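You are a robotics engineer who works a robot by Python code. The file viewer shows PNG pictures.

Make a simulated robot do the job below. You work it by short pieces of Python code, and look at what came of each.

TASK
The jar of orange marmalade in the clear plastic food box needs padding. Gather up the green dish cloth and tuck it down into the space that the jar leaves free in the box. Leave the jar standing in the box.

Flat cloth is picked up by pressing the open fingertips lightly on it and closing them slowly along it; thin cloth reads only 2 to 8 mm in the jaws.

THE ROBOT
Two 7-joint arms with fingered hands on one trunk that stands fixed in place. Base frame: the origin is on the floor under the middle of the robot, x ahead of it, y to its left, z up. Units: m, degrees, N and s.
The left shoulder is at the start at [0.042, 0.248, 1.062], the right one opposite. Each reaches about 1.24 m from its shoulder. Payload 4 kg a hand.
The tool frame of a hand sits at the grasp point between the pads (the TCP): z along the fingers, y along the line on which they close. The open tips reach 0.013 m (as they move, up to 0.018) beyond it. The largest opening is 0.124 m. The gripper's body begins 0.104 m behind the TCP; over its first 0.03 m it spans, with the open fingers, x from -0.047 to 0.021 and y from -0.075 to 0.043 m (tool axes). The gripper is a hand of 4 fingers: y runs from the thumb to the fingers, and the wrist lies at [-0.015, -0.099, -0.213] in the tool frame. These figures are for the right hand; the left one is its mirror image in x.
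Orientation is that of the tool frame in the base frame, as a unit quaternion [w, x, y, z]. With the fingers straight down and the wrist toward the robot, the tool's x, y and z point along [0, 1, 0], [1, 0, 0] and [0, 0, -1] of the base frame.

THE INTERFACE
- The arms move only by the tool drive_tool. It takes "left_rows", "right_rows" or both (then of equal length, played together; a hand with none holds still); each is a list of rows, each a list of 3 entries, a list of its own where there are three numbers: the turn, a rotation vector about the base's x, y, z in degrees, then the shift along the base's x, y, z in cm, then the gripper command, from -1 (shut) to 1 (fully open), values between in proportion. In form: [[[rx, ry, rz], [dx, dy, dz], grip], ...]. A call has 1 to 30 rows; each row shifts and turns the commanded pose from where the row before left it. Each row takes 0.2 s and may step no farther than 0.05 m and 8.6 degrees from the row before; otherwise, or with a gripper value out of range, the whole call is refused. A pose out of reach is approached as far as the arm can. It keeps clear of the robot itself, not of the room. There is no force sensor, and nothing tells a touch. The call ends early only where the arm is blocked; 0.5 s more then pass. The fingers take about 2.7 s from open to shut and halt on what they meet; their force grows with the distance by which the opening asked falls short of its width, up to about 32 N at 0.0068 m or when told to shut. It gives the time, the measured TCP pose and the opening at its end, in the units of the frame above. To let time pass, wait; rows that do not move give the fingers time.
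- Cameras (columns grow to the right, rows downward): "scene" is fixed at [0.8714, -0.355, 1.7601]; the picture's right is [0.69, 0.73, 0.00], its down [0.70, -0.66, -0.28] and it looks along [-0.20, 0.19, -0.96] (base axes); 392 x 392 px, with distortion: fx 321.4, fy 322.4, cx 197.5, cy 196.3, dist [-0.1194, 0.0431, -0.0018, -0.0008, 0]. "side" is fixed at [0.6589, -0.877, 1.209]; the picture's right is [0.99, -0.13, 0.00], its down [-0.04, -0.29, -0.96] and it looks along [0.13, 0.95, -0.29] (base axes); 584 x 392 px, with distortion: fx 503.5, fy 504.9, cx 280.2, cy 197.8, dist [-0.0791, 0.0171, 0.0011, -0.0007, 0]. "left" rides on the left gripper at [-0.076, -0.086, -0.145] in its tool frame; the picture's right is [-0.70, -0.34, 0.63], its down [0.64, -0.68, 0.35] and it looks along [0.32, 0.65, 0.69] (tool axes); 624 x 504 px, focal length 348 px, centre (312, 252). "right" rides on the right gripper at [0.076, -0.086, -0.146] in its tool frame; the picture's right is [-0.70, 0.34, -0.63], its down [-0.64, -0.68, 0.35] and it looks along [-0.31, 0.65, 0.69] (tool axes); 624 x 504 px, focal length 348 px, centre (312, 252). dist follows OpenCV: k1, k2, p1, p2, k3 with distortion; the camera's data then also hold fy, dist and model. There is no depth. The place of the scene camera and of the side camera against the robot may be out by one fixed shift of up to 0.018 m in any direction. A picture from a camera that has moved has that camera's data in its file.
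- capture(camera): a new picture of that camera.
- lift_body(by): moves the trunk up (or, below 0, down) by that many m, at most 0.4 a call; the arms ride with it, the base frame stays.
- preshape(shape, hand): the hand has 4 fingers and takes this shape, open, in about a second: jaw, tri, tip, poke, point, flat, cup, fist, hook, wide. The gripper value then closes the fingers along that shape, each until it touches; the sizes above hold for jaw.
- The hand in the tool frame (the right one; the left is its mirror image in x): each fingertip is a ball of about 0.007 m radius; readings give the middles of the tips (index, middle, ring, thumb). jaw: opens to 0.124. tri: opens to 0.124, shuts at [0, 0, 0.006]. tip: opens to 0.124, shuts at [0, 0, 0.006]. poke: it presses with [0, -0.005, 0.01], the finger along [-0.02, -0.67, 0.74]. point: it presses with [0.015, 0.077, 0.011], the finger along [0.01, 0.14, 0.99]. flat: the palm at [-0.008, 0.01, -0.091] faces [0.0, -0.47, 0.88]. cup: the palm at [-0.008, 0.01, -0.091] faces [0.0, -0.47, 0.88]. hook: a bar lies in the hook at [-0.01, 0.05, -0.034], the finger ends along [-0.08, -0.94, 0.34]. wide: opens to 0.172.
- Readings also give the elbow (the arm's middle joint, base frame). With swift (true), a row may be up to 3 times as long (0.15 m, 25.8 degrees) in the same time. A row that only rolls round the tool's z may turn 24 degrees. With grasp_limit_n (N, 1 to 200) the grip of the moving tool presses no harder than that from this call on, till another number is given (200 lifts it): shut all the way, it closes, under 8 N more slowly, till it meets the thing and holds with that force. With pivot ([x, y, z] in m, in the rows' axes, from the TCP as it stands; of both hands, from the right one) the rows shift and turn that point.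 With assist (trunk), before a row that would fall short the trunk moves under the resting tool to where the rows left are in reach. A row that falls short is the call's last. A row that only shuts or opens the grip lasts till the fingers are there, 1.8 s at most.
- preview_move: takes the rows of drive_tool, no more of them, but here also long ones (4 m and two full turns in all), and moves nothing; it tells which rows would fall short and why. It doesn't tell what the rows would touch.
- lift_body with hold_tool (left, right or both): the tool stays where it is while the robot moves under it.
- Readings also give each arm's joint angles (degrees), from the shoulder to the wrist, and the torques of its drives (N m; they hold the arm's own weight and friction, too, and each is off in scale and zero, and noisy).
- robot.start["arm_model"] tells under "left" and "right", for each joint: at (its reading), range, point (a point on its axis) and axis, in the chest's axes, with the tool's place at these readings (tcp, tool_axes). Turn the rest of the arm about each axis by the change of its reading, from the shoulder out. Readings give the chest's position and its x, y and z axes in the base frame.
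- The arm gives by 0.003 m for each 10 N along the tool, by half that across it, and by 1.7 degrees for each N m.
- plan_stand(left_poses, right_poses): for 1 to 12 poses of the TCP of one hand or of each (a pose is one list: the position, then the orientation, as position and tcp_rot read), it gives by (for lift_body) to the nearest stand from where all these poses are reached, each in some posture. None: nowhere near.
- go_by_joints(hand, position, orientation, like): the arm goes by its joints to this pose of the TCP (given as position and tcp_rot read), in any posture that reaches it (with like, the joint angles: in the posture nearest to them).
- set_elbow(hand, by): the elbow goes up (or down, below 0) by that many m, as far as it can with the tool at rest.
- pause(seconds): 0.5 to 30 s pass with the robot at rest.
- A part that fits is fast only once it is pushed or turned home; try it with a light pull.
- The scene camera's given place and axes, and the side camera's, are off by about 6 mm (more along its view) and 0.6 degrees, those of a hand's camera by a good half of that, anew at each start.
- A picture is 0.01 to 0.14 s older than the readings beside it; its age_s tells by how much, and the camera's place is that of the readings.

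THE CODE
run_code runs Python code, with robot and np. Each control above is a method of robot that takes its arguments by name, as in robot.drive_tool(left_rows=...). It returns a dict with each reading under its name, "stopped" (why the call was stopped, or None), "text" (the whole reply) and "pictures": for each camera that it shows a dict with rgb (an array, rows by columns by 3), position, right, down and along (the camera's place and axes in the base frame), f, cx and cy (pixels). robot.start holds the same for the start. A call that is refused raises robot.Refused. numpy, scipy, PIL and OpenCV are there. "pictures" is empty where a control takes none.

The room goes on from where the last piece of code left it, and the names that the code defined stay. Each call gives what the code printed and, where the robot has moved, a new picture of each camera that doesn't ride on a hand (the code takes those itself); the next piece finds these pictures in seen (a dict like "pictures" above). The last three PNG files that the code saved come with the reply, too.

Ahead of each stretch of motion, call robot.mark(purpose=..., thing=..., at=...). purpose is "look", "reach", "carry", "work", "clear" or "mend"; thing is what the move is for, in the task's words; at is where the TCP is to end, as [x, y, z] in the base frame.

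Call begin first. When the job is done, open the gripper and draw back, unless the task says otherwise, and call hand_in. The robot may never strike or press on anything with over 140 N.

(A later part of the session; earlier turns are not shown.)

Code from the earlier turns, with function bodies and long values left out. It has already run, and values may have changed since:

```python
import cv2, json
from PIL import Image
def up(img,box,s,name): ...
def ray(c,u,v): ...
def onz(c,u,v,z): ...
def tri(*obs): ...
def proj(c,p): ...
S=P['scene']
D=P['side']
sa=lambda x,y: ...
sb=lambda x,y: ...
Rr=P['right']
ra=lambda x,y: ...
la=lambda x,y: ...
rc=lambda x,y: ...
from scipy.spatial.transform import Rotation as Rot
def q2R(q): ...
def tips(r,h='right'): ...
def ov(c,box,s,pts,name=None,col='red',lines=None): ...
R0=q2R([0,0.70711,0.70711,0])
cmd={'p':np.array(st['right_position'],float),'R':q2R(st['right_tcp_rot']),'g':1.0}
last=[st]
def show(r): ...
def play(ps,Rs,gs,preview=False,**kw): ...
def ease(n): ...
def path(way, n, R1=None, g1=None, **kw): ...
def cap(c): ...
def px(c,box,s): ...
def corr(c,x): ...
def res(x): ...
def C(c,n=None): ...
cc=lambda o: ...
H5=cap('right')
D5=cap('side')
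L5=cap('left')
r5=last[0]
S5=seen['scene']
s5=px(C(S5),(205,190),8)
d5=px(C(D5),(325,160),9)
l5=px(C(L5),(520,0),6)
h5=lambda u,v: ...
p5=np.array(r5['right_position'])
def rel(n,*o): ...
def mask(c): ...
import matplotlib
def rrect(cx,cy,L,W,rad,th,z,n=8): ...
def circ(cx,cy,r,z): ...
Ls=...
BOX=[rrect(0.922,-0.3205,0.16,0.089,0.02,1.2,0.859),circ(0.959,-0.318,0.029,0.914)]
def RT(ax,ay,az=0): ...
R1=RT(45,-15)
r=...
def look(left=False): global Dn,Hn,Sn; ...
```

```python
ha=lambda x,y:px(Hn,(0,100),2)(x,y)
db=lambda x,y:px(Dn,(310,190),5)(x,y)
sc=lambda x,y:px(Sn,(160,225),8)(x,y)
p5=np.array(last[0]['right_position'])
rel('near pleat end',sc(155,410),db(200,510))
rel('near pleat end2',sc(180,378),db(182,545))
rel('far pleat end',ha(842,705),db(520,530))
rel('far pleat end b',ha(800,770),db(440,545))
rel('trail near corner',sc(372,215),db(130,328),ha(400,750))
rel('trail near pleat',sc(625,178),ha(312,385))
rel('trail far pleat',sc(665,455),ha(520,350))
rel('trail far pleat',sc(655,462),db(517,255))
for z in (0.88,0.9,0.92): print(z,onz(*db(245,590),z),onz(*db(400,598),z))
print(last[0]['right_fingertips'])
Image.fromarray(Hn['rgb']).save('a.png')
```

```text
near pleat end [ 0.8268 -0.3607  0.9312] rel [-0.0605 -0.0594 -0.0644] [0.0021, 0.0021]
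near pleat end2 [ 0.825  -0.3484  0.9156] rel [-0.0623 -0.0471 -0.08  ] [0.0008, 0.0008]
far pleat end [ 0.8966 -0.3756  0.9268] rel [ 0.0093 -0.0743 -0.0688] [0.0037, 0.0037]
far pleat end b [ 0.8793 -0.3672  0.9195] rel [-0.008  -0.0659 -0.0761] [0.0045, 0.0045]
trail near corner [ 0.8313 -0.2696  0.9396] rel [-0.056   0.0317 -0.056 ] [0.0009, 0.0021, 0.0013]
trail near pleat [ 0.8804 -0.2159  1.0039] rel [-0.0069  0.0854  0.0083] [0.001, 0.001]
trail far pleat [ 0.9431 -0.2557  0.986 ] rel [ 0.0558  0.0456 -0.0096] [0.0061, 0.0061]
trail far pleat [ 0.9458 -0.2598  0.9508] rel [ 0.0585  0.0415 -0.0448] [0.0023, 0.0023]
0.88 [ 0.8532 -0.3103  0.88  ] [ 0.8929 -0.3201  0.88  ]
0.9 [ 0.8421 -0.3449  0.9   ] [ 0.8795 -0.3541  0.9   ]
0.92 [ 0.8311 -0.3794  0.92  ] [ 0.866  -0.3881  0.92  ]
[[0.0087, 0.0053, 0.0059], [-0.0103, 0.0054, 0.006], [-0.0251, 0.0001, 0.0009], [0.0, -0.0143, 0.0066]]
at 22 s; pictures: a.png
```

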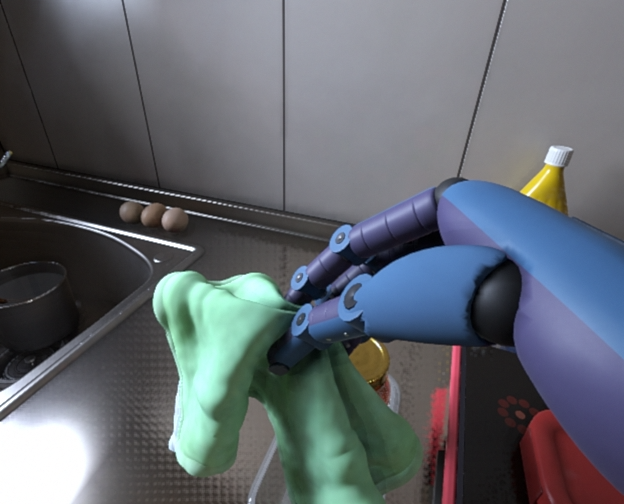

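```python
rl=last[0];Rl=q2R(rl['right_tcp_rot'])
def tool(n,*o):
    p,e=tri(*o);print(n,Rl.inv().apply(p-p5),e)
tool('idx PIP',ha(681,277),sc(465,483))
tool('idx DIP',ha(598,356),sc(490,420))
tool('idx MCP',ha(890,180),sc(340,595))
tool('th DIP',ha(601,440),sc(402,388))
tool('th PIP',ha(705,392),sc(322,418))
tool('th base',ha(1000,400),sc(135,442))
HM={'idx':[(0.008,0.005,0.006),(0.008,0.022,-0.008),(0.008,0.04,-0.034),(0.008,0.036,-0.088)],
    'mid':[(-0.01,0.005,0.006),(-0.01,0.024,-0.006),(-0.01,0.046,-0.032),(-0.011,0.036,-0.09)],
    'ring':[(-0.025,0.0,0.001),(-0.026,0.018,-0.008),(-0.028,0.041,-0.033),(-0.032,0.034,-0.088)],
    'th':[(0,-0.014,0.007),(0,-0.004,-0.014),(0,-0.008,-0.045),(0,-0.02,-0.1)]}
def hpts(p,R,M=None):
    M=M or HM
    o=[]
    for k,v in M.items():
        v=np.array(v)
        for a,b in zip(v[:-1],v[1:]): o+= [a+(b-a)*t for t in np.linspace(0,1,6)]
    return np.array(p)+R.apply(np.array(o))
r5p=np.array(r5['right_position']);r5R=q2R(r5['right_tcp_rot'])
ov(C(D5),(325,100,435,215),8,hpts(r5p,r5R),'b.png')
ov(Sn,(160,225,280,335),8,hpts(p5,Rl),'c.png')
JAR=np.array([0.958,-0.319]);RIM=rrect(0.922,-0.3205,0.155,0.083,0.018,1.2,0.857,n=10)
def dens(L,n=12): return np.vstack([a+(b-a)*np.linspace(0,1,n)[:,None] for a,b in zip(L[:-1],L[1:])])
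def clear(p,R,M=None,rad=0.008):
    q=hpts(p,R,M);rr=np.linalg.norm(q[:,:2]-JAR,axis=1)
    def cyl(r,zt):
        dr=rr-r;dz=q[:,2]-zt
        return np.where((dr>0)&(dz>0),np.hypot(dr,dz),np.maximum(dr,dz))
    dj=min(cyl(0.036,0.888).min(),cyl(0.030,0.914).min())-rad
    dr=np.linalg.norm(q[:,None]-dens(RIM)[None],axis=2).min()-rad-0.003
    return round(dj,4),round(dr,4)
for p,R in [((0.897,-0.277,0.96),RT(45,-15,15)),((0.893,-0.277,0.93),RT(45,-15,15)),((0.88,-0.28,0.91),RT(45,-15,15)),((0.875,-0.29,0.89),RT(40,-15,10)),((0.878,-0.305,0.87),RT(25,-15,5)),((0.878,-0.315,0.85),RT(10,-15,0)),((0.878,-0.315,0.835),RT(0,-18,0)),((0.878,-0.33,0.835),RT(0,-15,45)),((0.875,-0.33,0.835),RT(0,-15,90))]:
    print(p,clear(p,R))
```

```text
idx PIP [ 0.0223  0.0331 -0.0386] [0.0004, 0.0004]
idx DIP [ 0.0202  0.0204 -0.0102] [0.0003, 0.0003]
idx MCP [ 0.0148  0.0386 -0.0919] [0.0021, 0.0021]
th DIP [ 0.0133 -0.0039 -0.0185] [0.0009, 0.0009]
th PIP [ 0.0172 -0.0053 -0.0559] [0.0004, 0.0004]
th base [ 0.0152 -0.0244 -0.1112] [0.0008, 0.0008]
(0.897, -0.277, 0.96) (np.float64(0.0311), np.float64(0.0752))
(0.893, -0.277, 0.93) (np.float64(0.0084), np.float64(0.0458))
(0.88, -0.28, 0.91) (np.float64(-0.0001), np.float64(0.0279))
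(0.875, -0.29, 0.89) (np.float64(0.001), np.float64(0.0143))
(0.878, -0.305, 0.87) (np.float64(0.0025), np.float64(0.0084))
(0.878, -0.315, 0.85) (np.float64(0.0011), np.float64(0.0095))
(0.878, -0.315, 0.835) (np.float64(0.0025), np.float64(0.0078))
(0.878, -0.33, 0.835) (np.float64(-0.0048), np.float64(0.0131))
(0.875, -0.33, 0.835) (np.float64(0.0125), np.float64(0.009))
at 22 s; pictures: b.png, c.png
```

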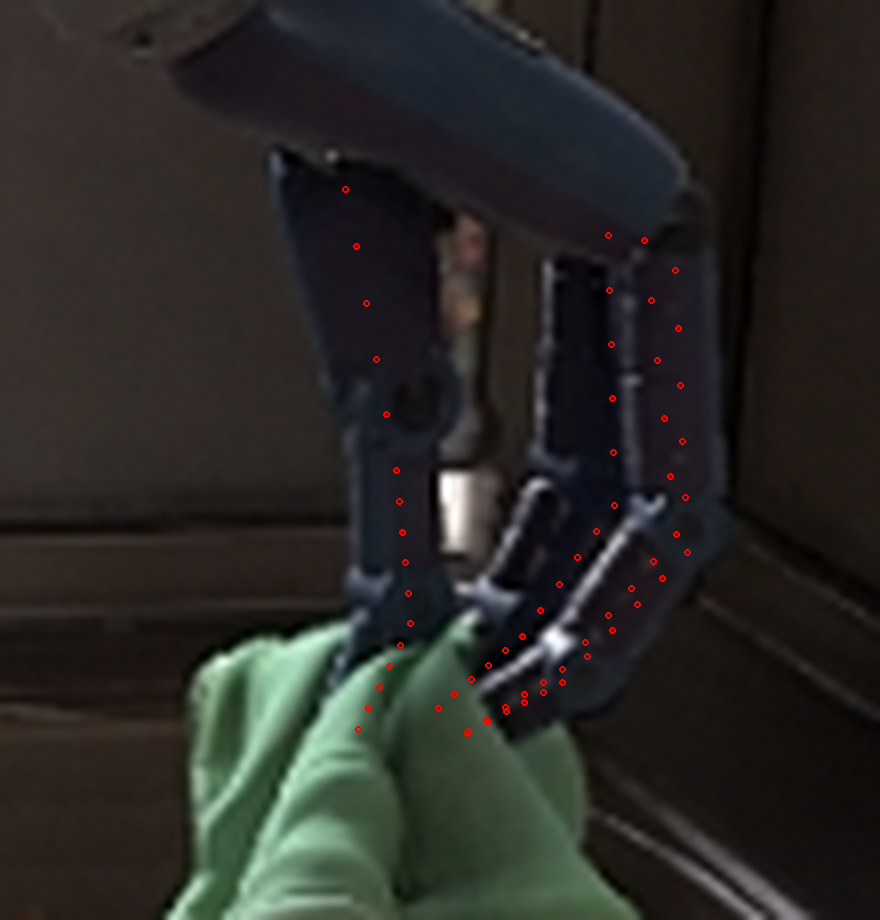

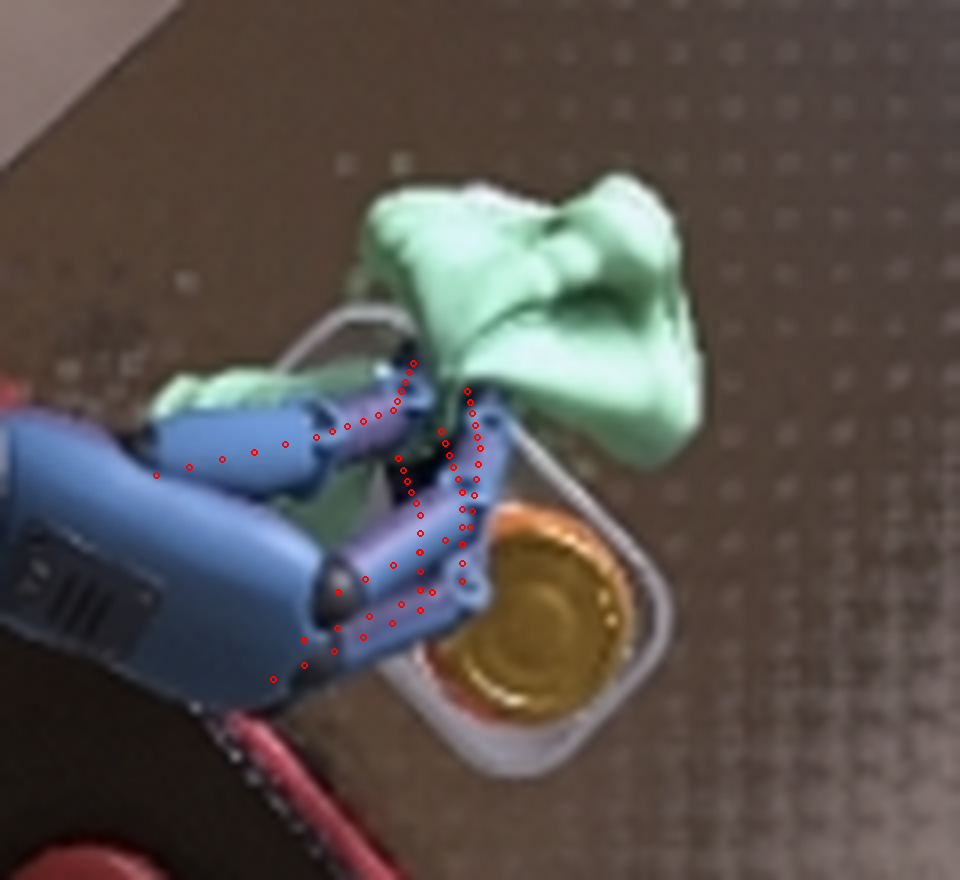

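```python
W=np.array([[-0.0605,-0.0594,-0.0644],[-0.0623,-0.047,-0.08],[0.0093,-0.0743,-0.0688],[-0.04,-0.02,-0.11],[0.0,-0.03,-0.105]])
R2=RT(50,-18,13)
p2=np.array([0.890,-0.273,0.926])
print(p2+(R2*R1.inv()).apply(W),clear(p2,R2))
robot.mark(purpose='carry',thing='green dish cloth',at=p2.tolist())
s=ease(10);c0=cmd['p'].copy();c1=np.array([0.897,-0.268,0.975])
ps=[(1-t)**2*c0+2*t*(1-t)*c1+t*t*p2 for t in s]
dv=(R2*R1.inv()).as_rotvec()
Rs=[Rot.from_rotvec(dv*min(1,t/0.6))*R1 for t in s]
for p,R in zip(ps,Rs): print(p,clear(p,R),(p+(R*R1.inv()).apply(W))[[0,2,3]].round(3).tolist())
r=play(ps,Rs,[-1]*10)
look()
```

```text
[[ 0.8483 -0.3392  0.8538]
 [ 0.844  -0.3262  0.8392]
 [ 0.9197 -0.3359  0.8519]
 [ 0.8597 -0.2919  0.8127]
 [ 0.9008 -0.2921  0.819 ]] (np.float64(0.0075), np.float64(0.0399))
[ 0.8889 -0.2985  0.9928] (np.float64(0.0618), np.float64(0.1122)) [[0.83, -0.359, 0.928], [0.9, -0.372, 0.923], [0.85, -0.319, 0.882]]
[ 0.8902 -0.2934  0.9889] (np.float64(0.0576), np.float64(0.1068)) [[0.834, -0.355, 0.923], [0.904, -0.366, 0.919], [0.852, -0.313, 0.878]]
[ 0.8915 -0.2877  0.9834] (np.float64(0.0523), np.float64(0.0998)) [[0.838, -0.35, 0.916], [0.909, -0.358, 0.912], [0.855, -0.308, 0.872]]
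[ 0.8925 -0.2822  0.9763] (np.float64(0.0459), np.float64(0.0915)) [[0.843, -0.346, 0.907], [0.915, -0.35, 0.904], [0.858, -0.302, 0.864]]
[ 0.893  -0.2778  0.9677] (np.float64(0.0388), np.float64(0.082)) [[0.848, -0.343, 0.897], [0.92, -0.343, 0.894], [0.861, -0.297, 0.855]]
[ 0.893  -0.2746  0.9582] (np.float64(0.0314), np.float64(0.0719)) [[0.851, -0.341, 0.886], [0.923, -0.338, 0.884], [0.863, -0.293, 0.845]]
[ 0.8925 -0.2729  0.9483] (np.float64(0.0238), np.float64(0.0619)) [[0.851, -0.339, 0.876], [0.922, -0.336, 0.874], [0.862, -0.292, 0.835]]
[ 0.8916 -0.2724  0.9389] (np.float64(0.0171), np.float64(0.0526)) [[0.85, -0.339, 0.867], [0.921, -0.335, 0.865], [0.861, -0.291, 0.826]]
[ 0.8907 -0.2726  0.9311] (np.float64(0.0115), np.float64(0.0449)) [[0.849, -0.339, 0.859], [0.92, -0.336, 0.857], [0.86, -0.291, 0.818]]
[ 0.89  -0.273  0.926] (np.float64(0.0075), np.float64(0.0399)) [[0.848, -0.339, 0.854], [0.92, -0.336, 0.852], [0.86, -0.292, 0.813]]
t 25.8 stop None pos [0.89, -0.2726, 0.9284] rot [-0.238, 0.507, 0.741, 0.371] w 0.0018
 err [0.     0.0004 0.0024] rot err [-0.0181  0.0363 -0.191 ]
 q [57.8, 40.8, -25.2, 85.8, 93.9, -56.2, 12.2] tau [39.73, 14.03, 14.43, 8.74, 0.72, 0.98, -0.07] elbow [0.3653, -0.5747, 0.8211]
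 tips [[0.8918, -0.2618, 0.9328], [0.898, -0.275, 0.9157], [0.8978, -0.287, 0.909], [0.8774, -0.2693, 0.9211]]
at 26 s; pictures: scene, side, a.png, b.png, c.png
```

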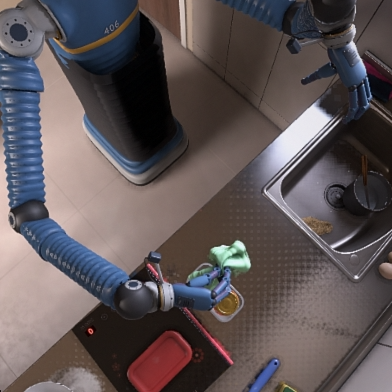

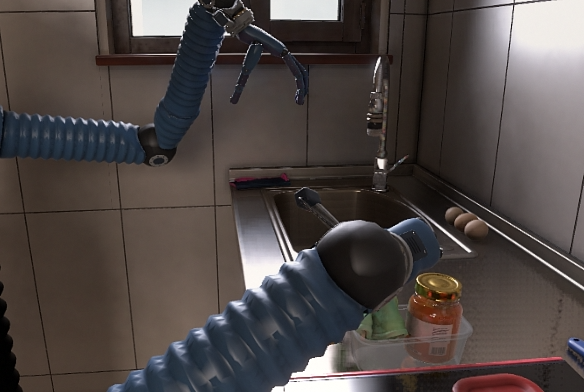

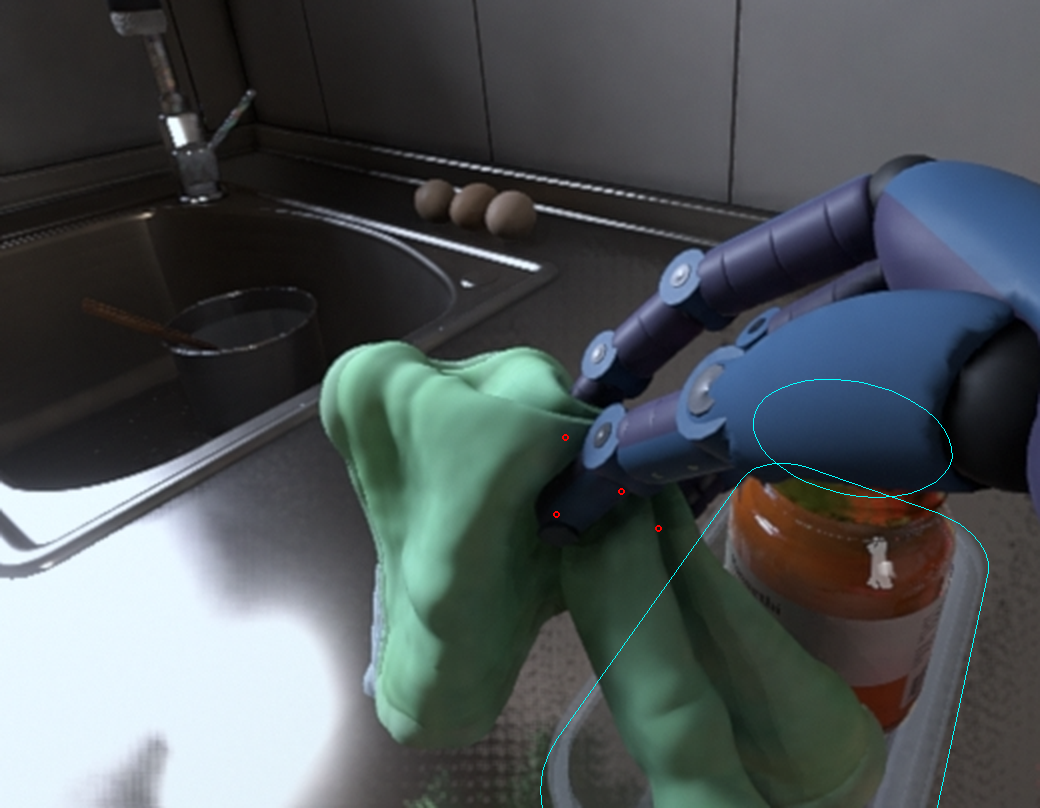

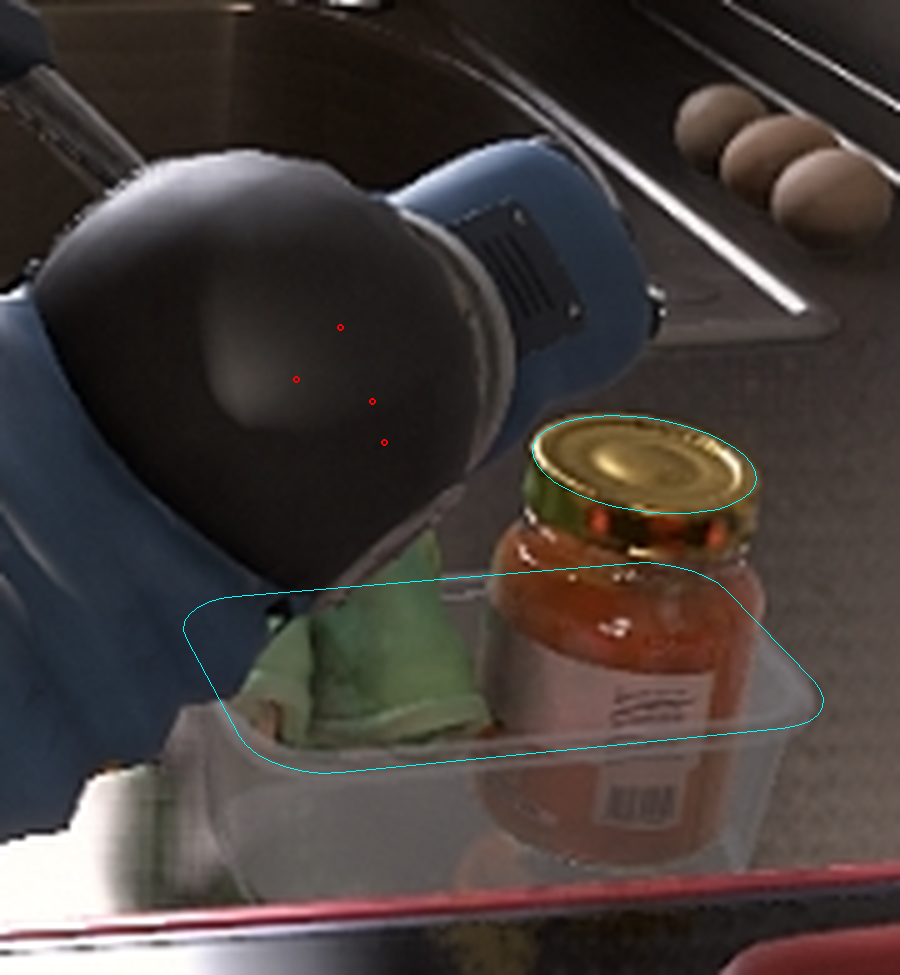

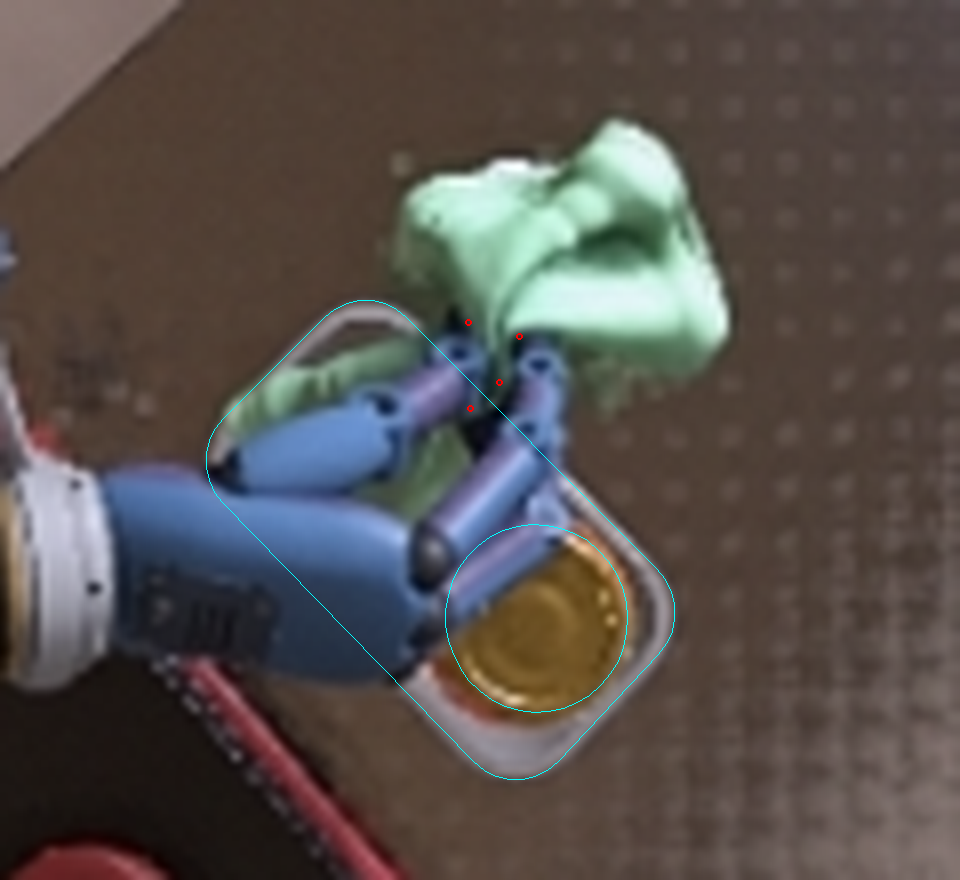

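```python
def keys(K,n_each,g=None,**kw):
    # K: list of (p,R); linear pieces
    ps=[];Rs=[];p0=cmd['p'];Ra=cmd['R']
    for (p,R),n in zip(K,n_each):
        dv=(R*Ra.inv()).as_rotvec()
        for t in np.arange(1,n+1)/n:
            ps.append(p0+(np.array(p)-p0)*t);Rs.append(Rot.from_rotvec(dv*t)*Ra)
        p0=np.array(p);Ra=R
    return ps,Rs
K=[((0.889,-0.275,0.908),RT(48,-26,8)),((0.882,-0.283,0.893),RT(43,-26,4)),((0.879,-0.293,0.882),RT(35,-24,2))]
ps,Rs=keys(K,[3,2,2])
for p,R in zip(ps,Rs): print(p,clear(p,R),'wrist',p+R.apply([-0.015,-0.099,-0.213]),(p+(R*R1.inv()).apply(W))[[0,2]].round(3).tolist())
r=play(ps,Rs,[-1]*len(ps),preview=True)
```

```text
[ 0.8897 -0.2737  0.92  ] (np.float64(0.0045), np.float64(0.0347)) wrist [ 0.7883 -0.4686  1.0045] [[0.849, -0.339, 0.846], [0.921, -0.338, 0.847]]
[ 0.8893 -0.2743  0.914 ] (np.float64(0.0015), np.float64(0.0296)) wrist [ 0.7776 -0.4655  0.9939] [[0.85, -0.338, 0.838], [0.922, -0.34, 0.843]]
[ 0.889 -0.275  0.908] (np.float64(-0.0008), np.float64(0.0246)) wrist [ 0.7673 -0.4621  0.9827] [[0.852, -0.338, 0.831], [0.923, -0.342, 0.839]]
[ 0.8855 -0.279   0.9005] (np.float64(-0.0015), np.float64(0.0199)) wrist [ 0.7536 -0.4562  0.9818] [[0.845, -0.343, 0.825], [0.916, -0.35, 0.834]]
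[ 0.882 -0.283  0.893] (np.float64(0.0008), np.float64(0.0143)) wrist [ 0.7405 -0.4495  0.9804] [[0.838, -0.347, 0.82], [0.908, -0.358, 0.83]]
[ 0.8805 -0.288   0.8875] (np.float64(0.0046), np.float64(0.0093)) wrist [ 0.7328 -0.4417  0.9872] [[0.833, -0.355, 0.819], [0.902, -0.368, 0.829]]
[ 0.879 -0.293  0.882] (np.float64(0.0074), np.float64(0.0064)) wrist [ 0.7259 -0.4329  0.9933] [[0.827, -0.361, 0.819], [0.896, -0.378, 0.828]]
every row is in reach
right fingertips at the last pose, as now bent (base frame): [[0.883, -0.281, 0.886], [0.886, -0.3, 0.873], [0.883, -0.313, 0.87], [0.868, -0.288, 0.874]]
at 27 s; pictures: scene, side
```

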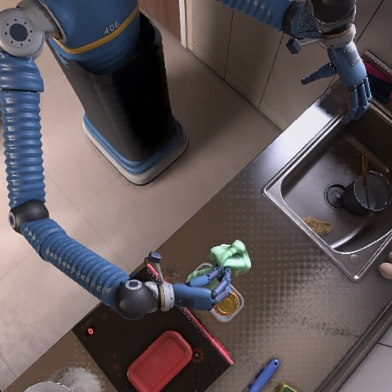

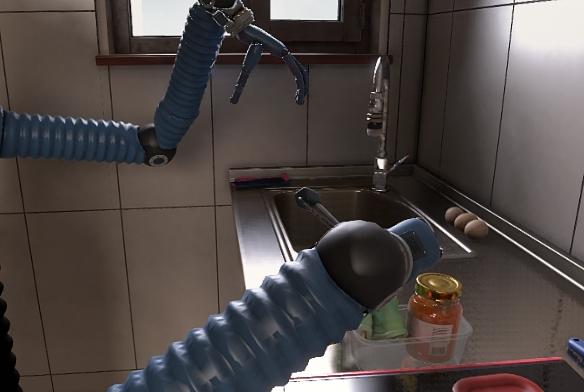

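```python
K=[((0.884,-0.274,0.908),RT(48,-26,8)),((0.879,-0.283,0.893),RT(43,-26,4)),((0.878,-0.295,0.882),RT(34,-24,2))]
ps,Rs=keys(K,[3,2,2])
print([clear(p,R) for p,R in zip(ps,Rs)])
robot.mark(purpose='work',thing='green dish cloth',at=[0.877,-0.318,0.84])
r=play(ps,Rs,[-1]*len(ps))
look()
```

```text
[(np.float64(0.0056), np.float64(0.0345)), (np.float64(0.0037), np.float64(0.0291)), (np.float64(0.0029), np.float64(0.0239)), (np.float64(0.0019), np.float64(0.0198)), (np.float64(0.0038), np.float64(0.0146)), (np.float64(0.0069), np.float64(0.0098)), (np.float64(0.0087), np.float64(0.0078))]
t 28.7 stop None pos [0.876, -0.2964, 0.8841] rot [-0.068, 0.604, 0.715, 0.344] w 0.0002
 err [-0.002  -0.0014  0.0021] rot err [ 0.2375 -0.2082  0.1596]
 q [51.6, 47.1, -28.1, 99.7, 63.2, -45.9, 31.1] tau [35.19, 17.56, 15.81, 7.18, -0.11, 1.12, 0.1] elbow [0.3151, -0.6186, 0.8139]
 tips [[0.8804, -0.2846, 0.8874], [0.8842, -0.304, 0.8738], [0.8812, -0.3167, 0.8698], [0.867, -0.292, 0.8744]]
at 29 s; pictures: scene, side, a.png, b.png, c.png
```

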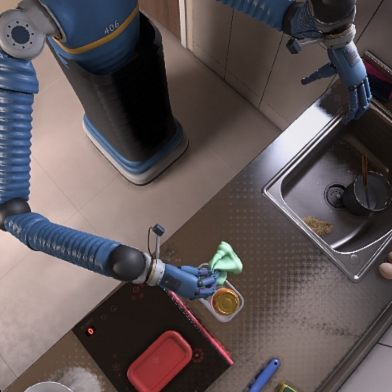

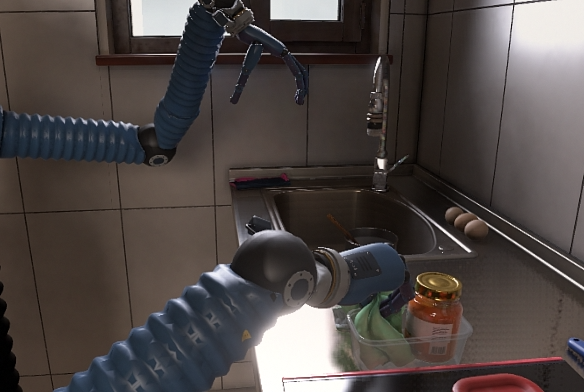

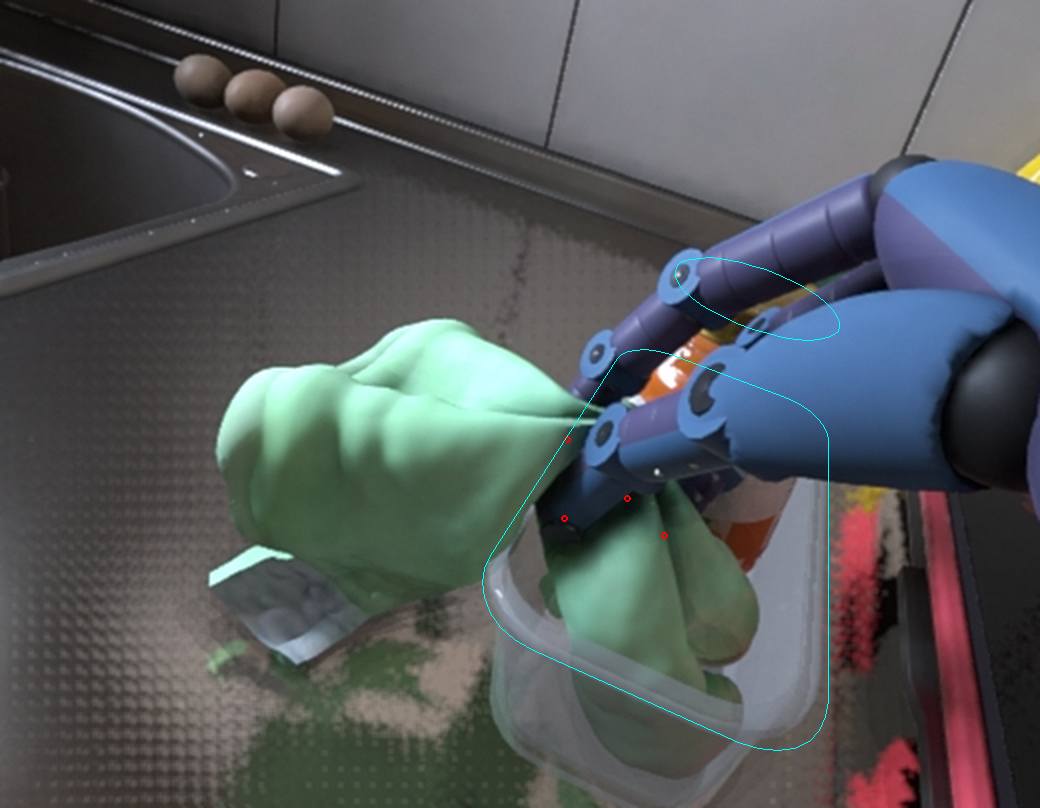

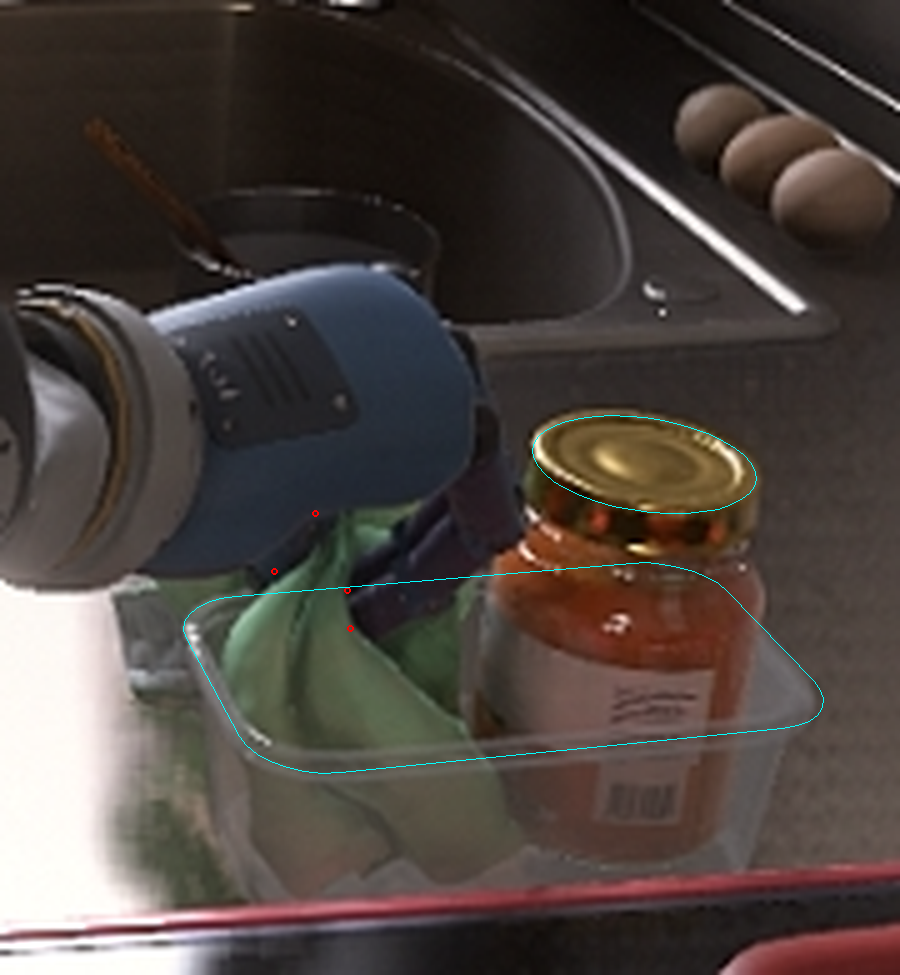

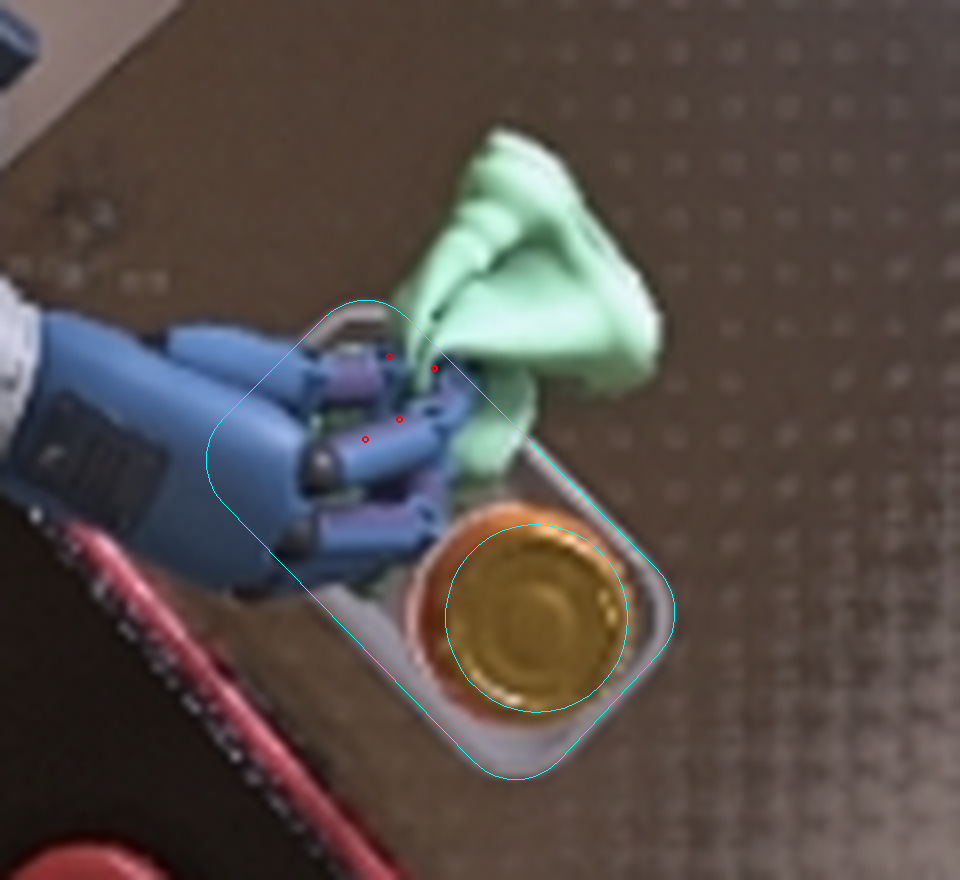

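```python
K=[((0.877,-0.311,0.870),RT(22,-23,0)),((0.877,-0.320,0.852),RT(6,-22,0)),((0.877,-0.320,0.833),RT(0,-21,0))]
ps,Rs=keys(K,[3,3,3])
print([clear(p,R) for p,R in zip(ps,Rs)])
r=play(ps,Rs,[-1]*len(ps))
look()
```

```text
[(np.float64(0.0093), np.float64(0.0093)), (np.float64(0.0107), np.float64(0.0125)), (np.float64(0.0125), np.float64(0.0115)), (np.float64(0.0118), np.float64(0.0117)), (np.float64(0.0113), np.float64(0.0094)), (np.float64(0.0101), np.float64(0.0059)), (np.float64(0.0079), np.float64(0.0057)), (np.float64(0.0071), np.float64(0.005)), (np.float64(0.0067), np.float64(0.0043))]
t 31.1 stop None pos [0.8774, -0.3185, 0.8381] rot [0.127, 0.696, 0.695, 0.131] w 0.0
 err [0.0004 0.0015 0.0051] rot err [ 0.3333 -0.0154 -0.0206]
 q [57.3, 45.7, -38.9, 105.0, 28.6, -67.8, 41.3] tau [31.07, 13.99, 12.79, 3.84, -0.25, -0.27, -0.12] elbow [0.3442, -0.6045, 0.8329]
 tips [[0.8848, -0.3083, 0.8349], [0.8839, -0.3325, 0.8333], [0.8767, -0.3443, 0.838], [0.8692, -0.3183, 0.828]]
at 31 s; pictures: scene, side, a.png, b.png, c.png
```

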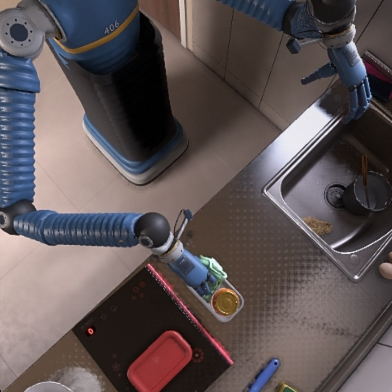

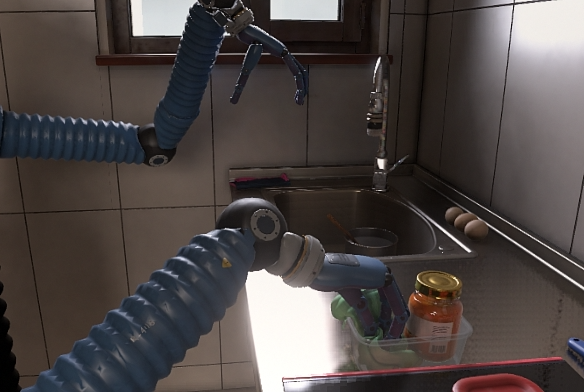

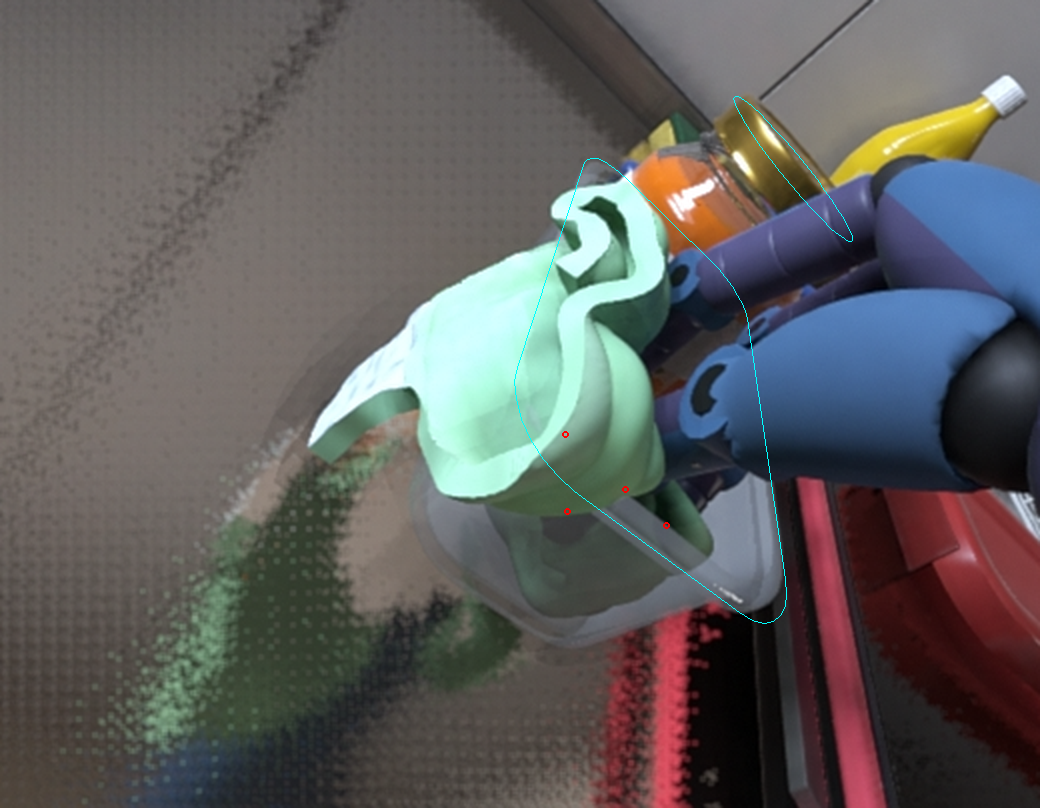

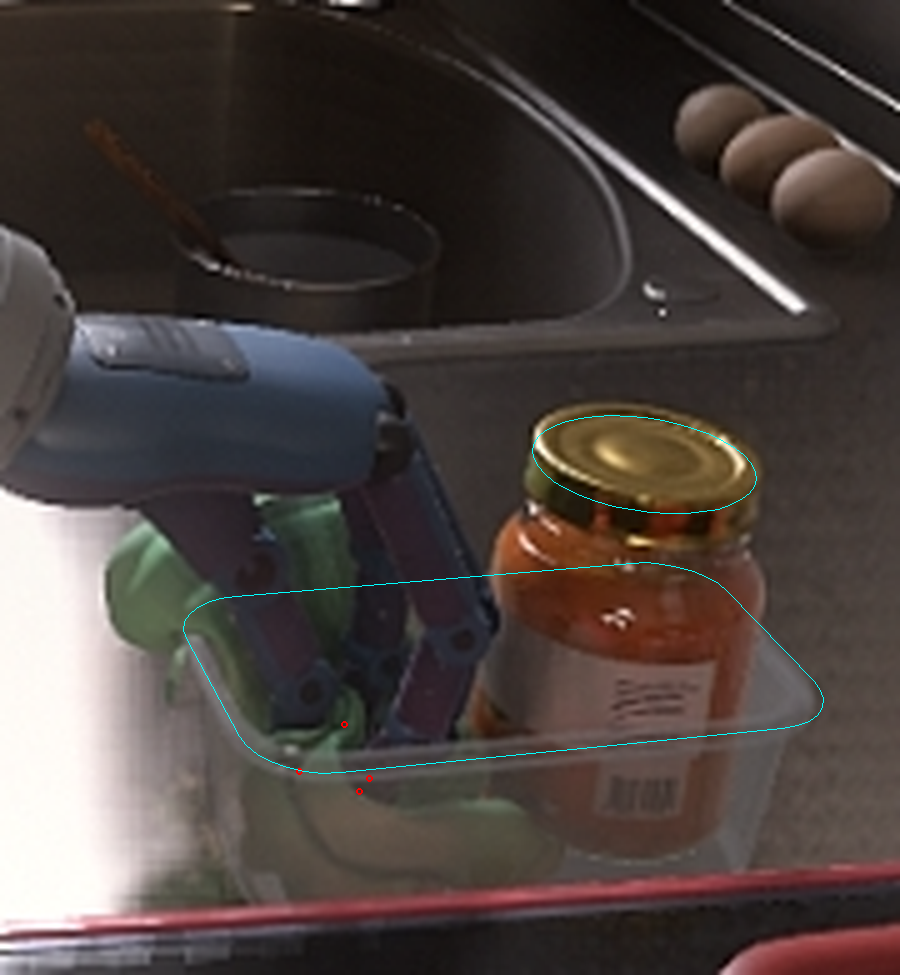

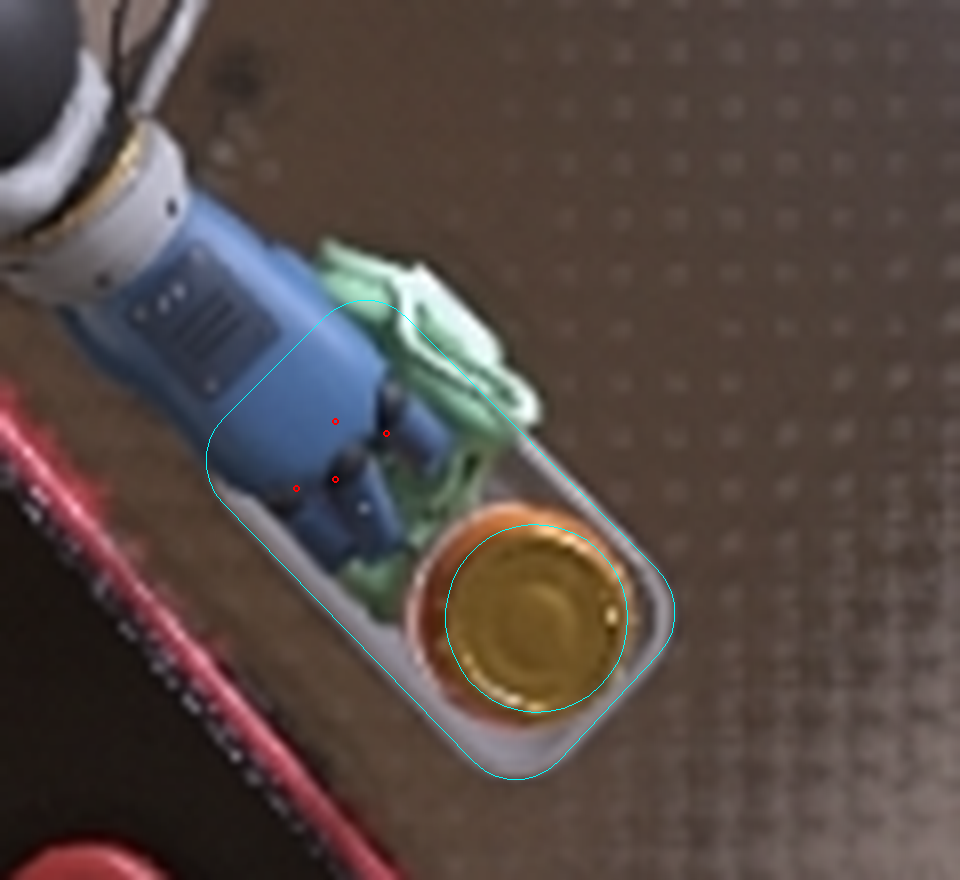

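```python
robot.mark(purpose='clear',thing='green dish cloth',at=[0.868,-0.318,0.925])
Ra=cmd['R']
ps=[[0.877,-0.320,0.838],[0.877,-0.320,0.840],[0.877,-0.320,0.841],[0.877,-0.320,0.842],[0.877,-0.320,0.844],[0.876,-0.320,0.852],[0.875,-0.320,0.865],[0.873,-0.320,0.882],[0.871,-0.319,0.90],[0.869,-0.318,0.917],[0.868,-0.318,0.928]]
gs=[-0.85,-0.72,-0.66,-0.66,-0.66,-0.66,-0.66,-0.66,-0.66,-0.66,-0.66]
r=play(ps,[Ra]*len(ps),gs)
print(r['right_fingertips'])
look()
```

```text
t 34.1 stop None pos [0.8669, -0.3155, 0.9313] rot [0.127, 0.697, 0.694, 0.128] w 0.0137
 err [-0.0011  0.0025  0.0033] rot err [ 0.124   0.2236 -0.2243]
 q [64.2, 45.7, -37.5, 106.7, 33.8, -75.4, 39.5] tau [36.65, 11.41, 15.7, 4.88, -0.61, 0.83, 0.07] elbow [0.3707, -0.6045, 0.873]
 tips [[0.8837, -0.3069, 0.9323], [0.8831, -0.3242, 0.9328], [0.877, -0.3414, 0.936], [0.8597, -0.3154, 0.9206]]
[[0.0087, 0.016, 0.005], [-0.0086, 0.0157, 0.0043], [-0.0259, 0.0112, -0.0008], [0.0, -0.0105, 0.0075]]
at 34 s; pictures: scene, side, a.png, b.png, c.png
```

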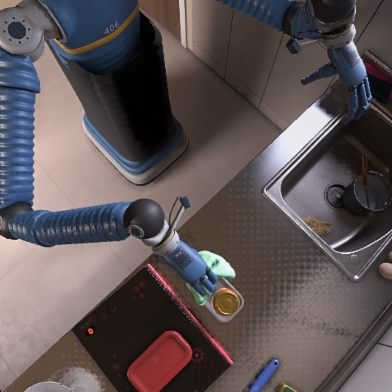

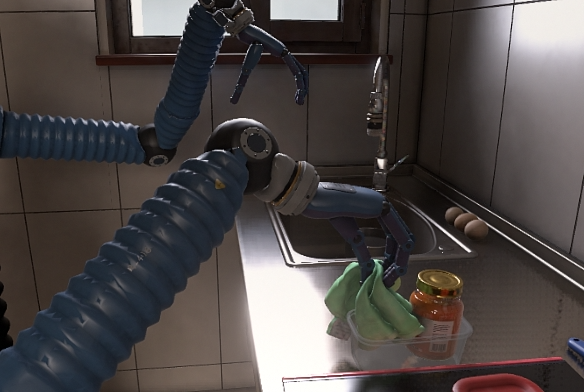

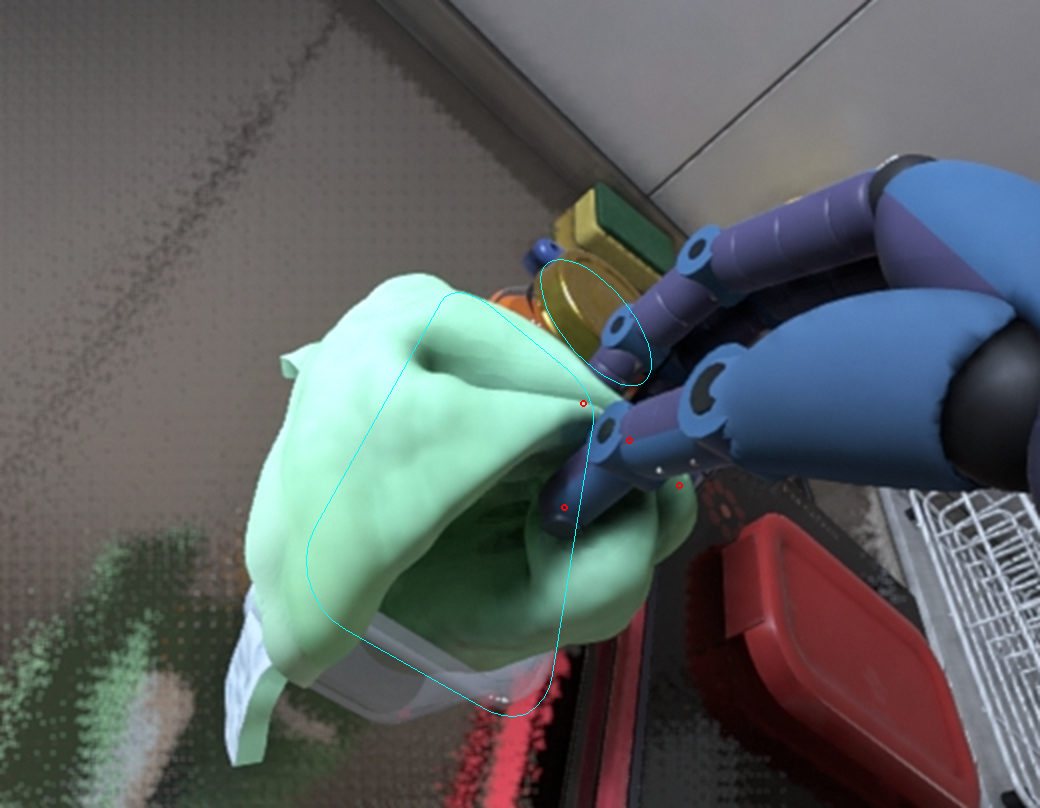

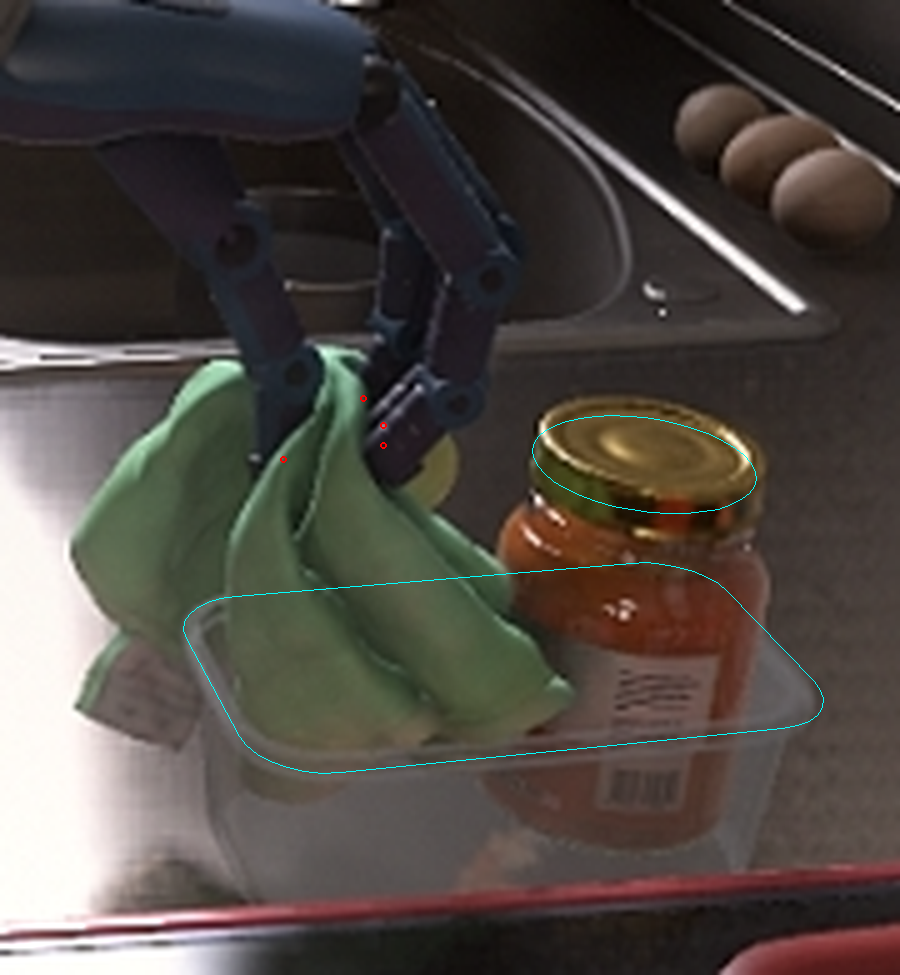

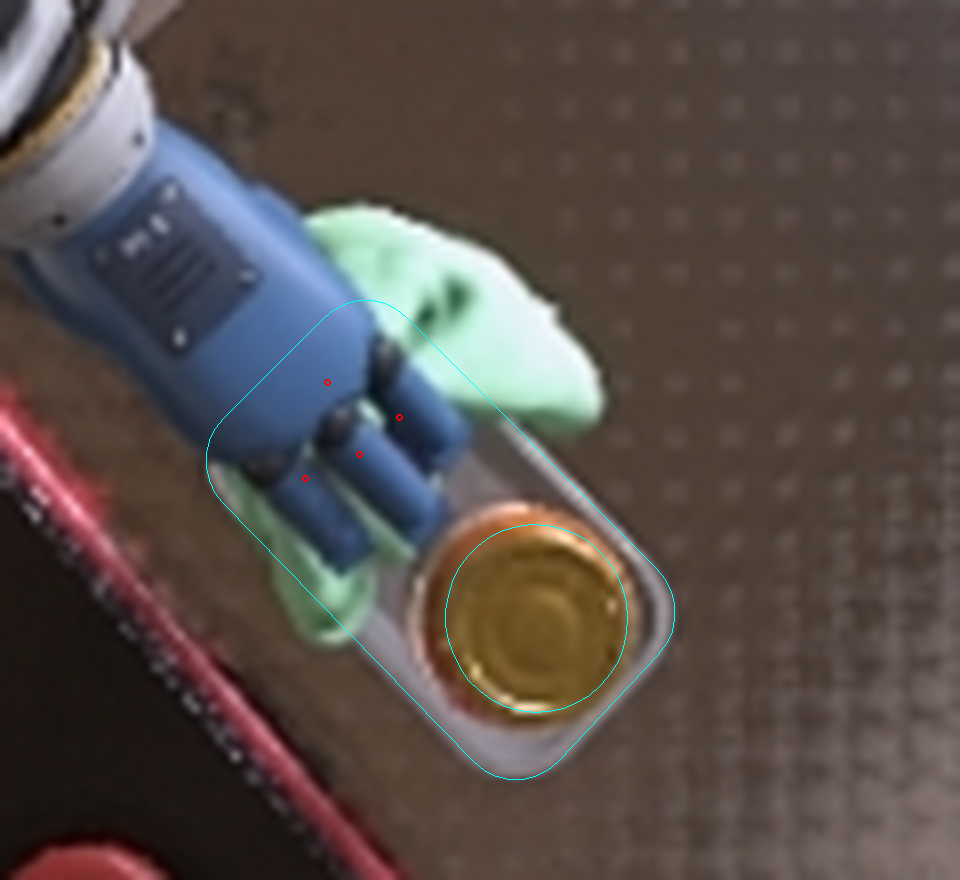

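```python
a=ov(C(D),(385,260,485,375),6,None);b=ov(Dn,(385,260,485,375),6,None)
im=Image.new('RGB',(1200,690));im.paste(a,(0,0));im.paste(b,(600,0));im.save('a.png')
a=ov(C(S),(200,280,255,330),11,None);b=ov(Sn,(200,280,255,330),11,None)
im=Image.new('RGB',(1210,550));im.paste(a,(0,0));im.paste(b,(605,0));im.save('b.png')
def shift(A,B,box,m=8):
    x0,y0,x1,y1=box
    f=lambda c,b:cv2.resize(cv2.cvtColor(c['rgb'][b[1]:b[3],b[0]:b[2]],cv2.COLOR_RGB2GRAY),None,fx=5,fy=5,interpolation=cv2.INTER_CUBIC)
    t=f(A,box);s=f(B,(x0-m,y0-m,x1+m,y1+m))
    R_=cv2.matchTemplate(s,t,cv2.TM_CCOEFF_NORMED);_,mx,_,l=cv2.minMaxLoc(R_)
    return (l[0]/5-m,l[1]/5-m,round(mx,2))
print('lid side',shift(D,Dn,(418,272,464,300)),'label',shift(D,Dn,(428,322,455,335)),'barcode',shift(D,Dn,(428,344,452,358)),'box corner',shift(D,Dn,(463,318,478,342)),'eggs',shift(D,Dn,(440,200,495,245)))
print('lid scene',shift(S,Sn,(215,290,239,315)),'box corner',shift(S,Sn,(216,316,232,326)),shift(S,Sn,(240,292,248,310)))
```

```text
lid side (1.8000000000000007, -3.2, 0.75) label (1.0, -3.5999999999999996, 0.88) barcode (0.5999999999999996, -3.2, 0.93) box corner (0.0, 0.0, 1.0) eggs (0.0, 0.0, 1.0)
lid scene (0.5999999999999996, 0.5999999999999996, 0.88) box corner (0.0, 0.0, 0.99) (0.0, 0.0, 0.99)
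at 34 s; pictures: a.png, b.png
```

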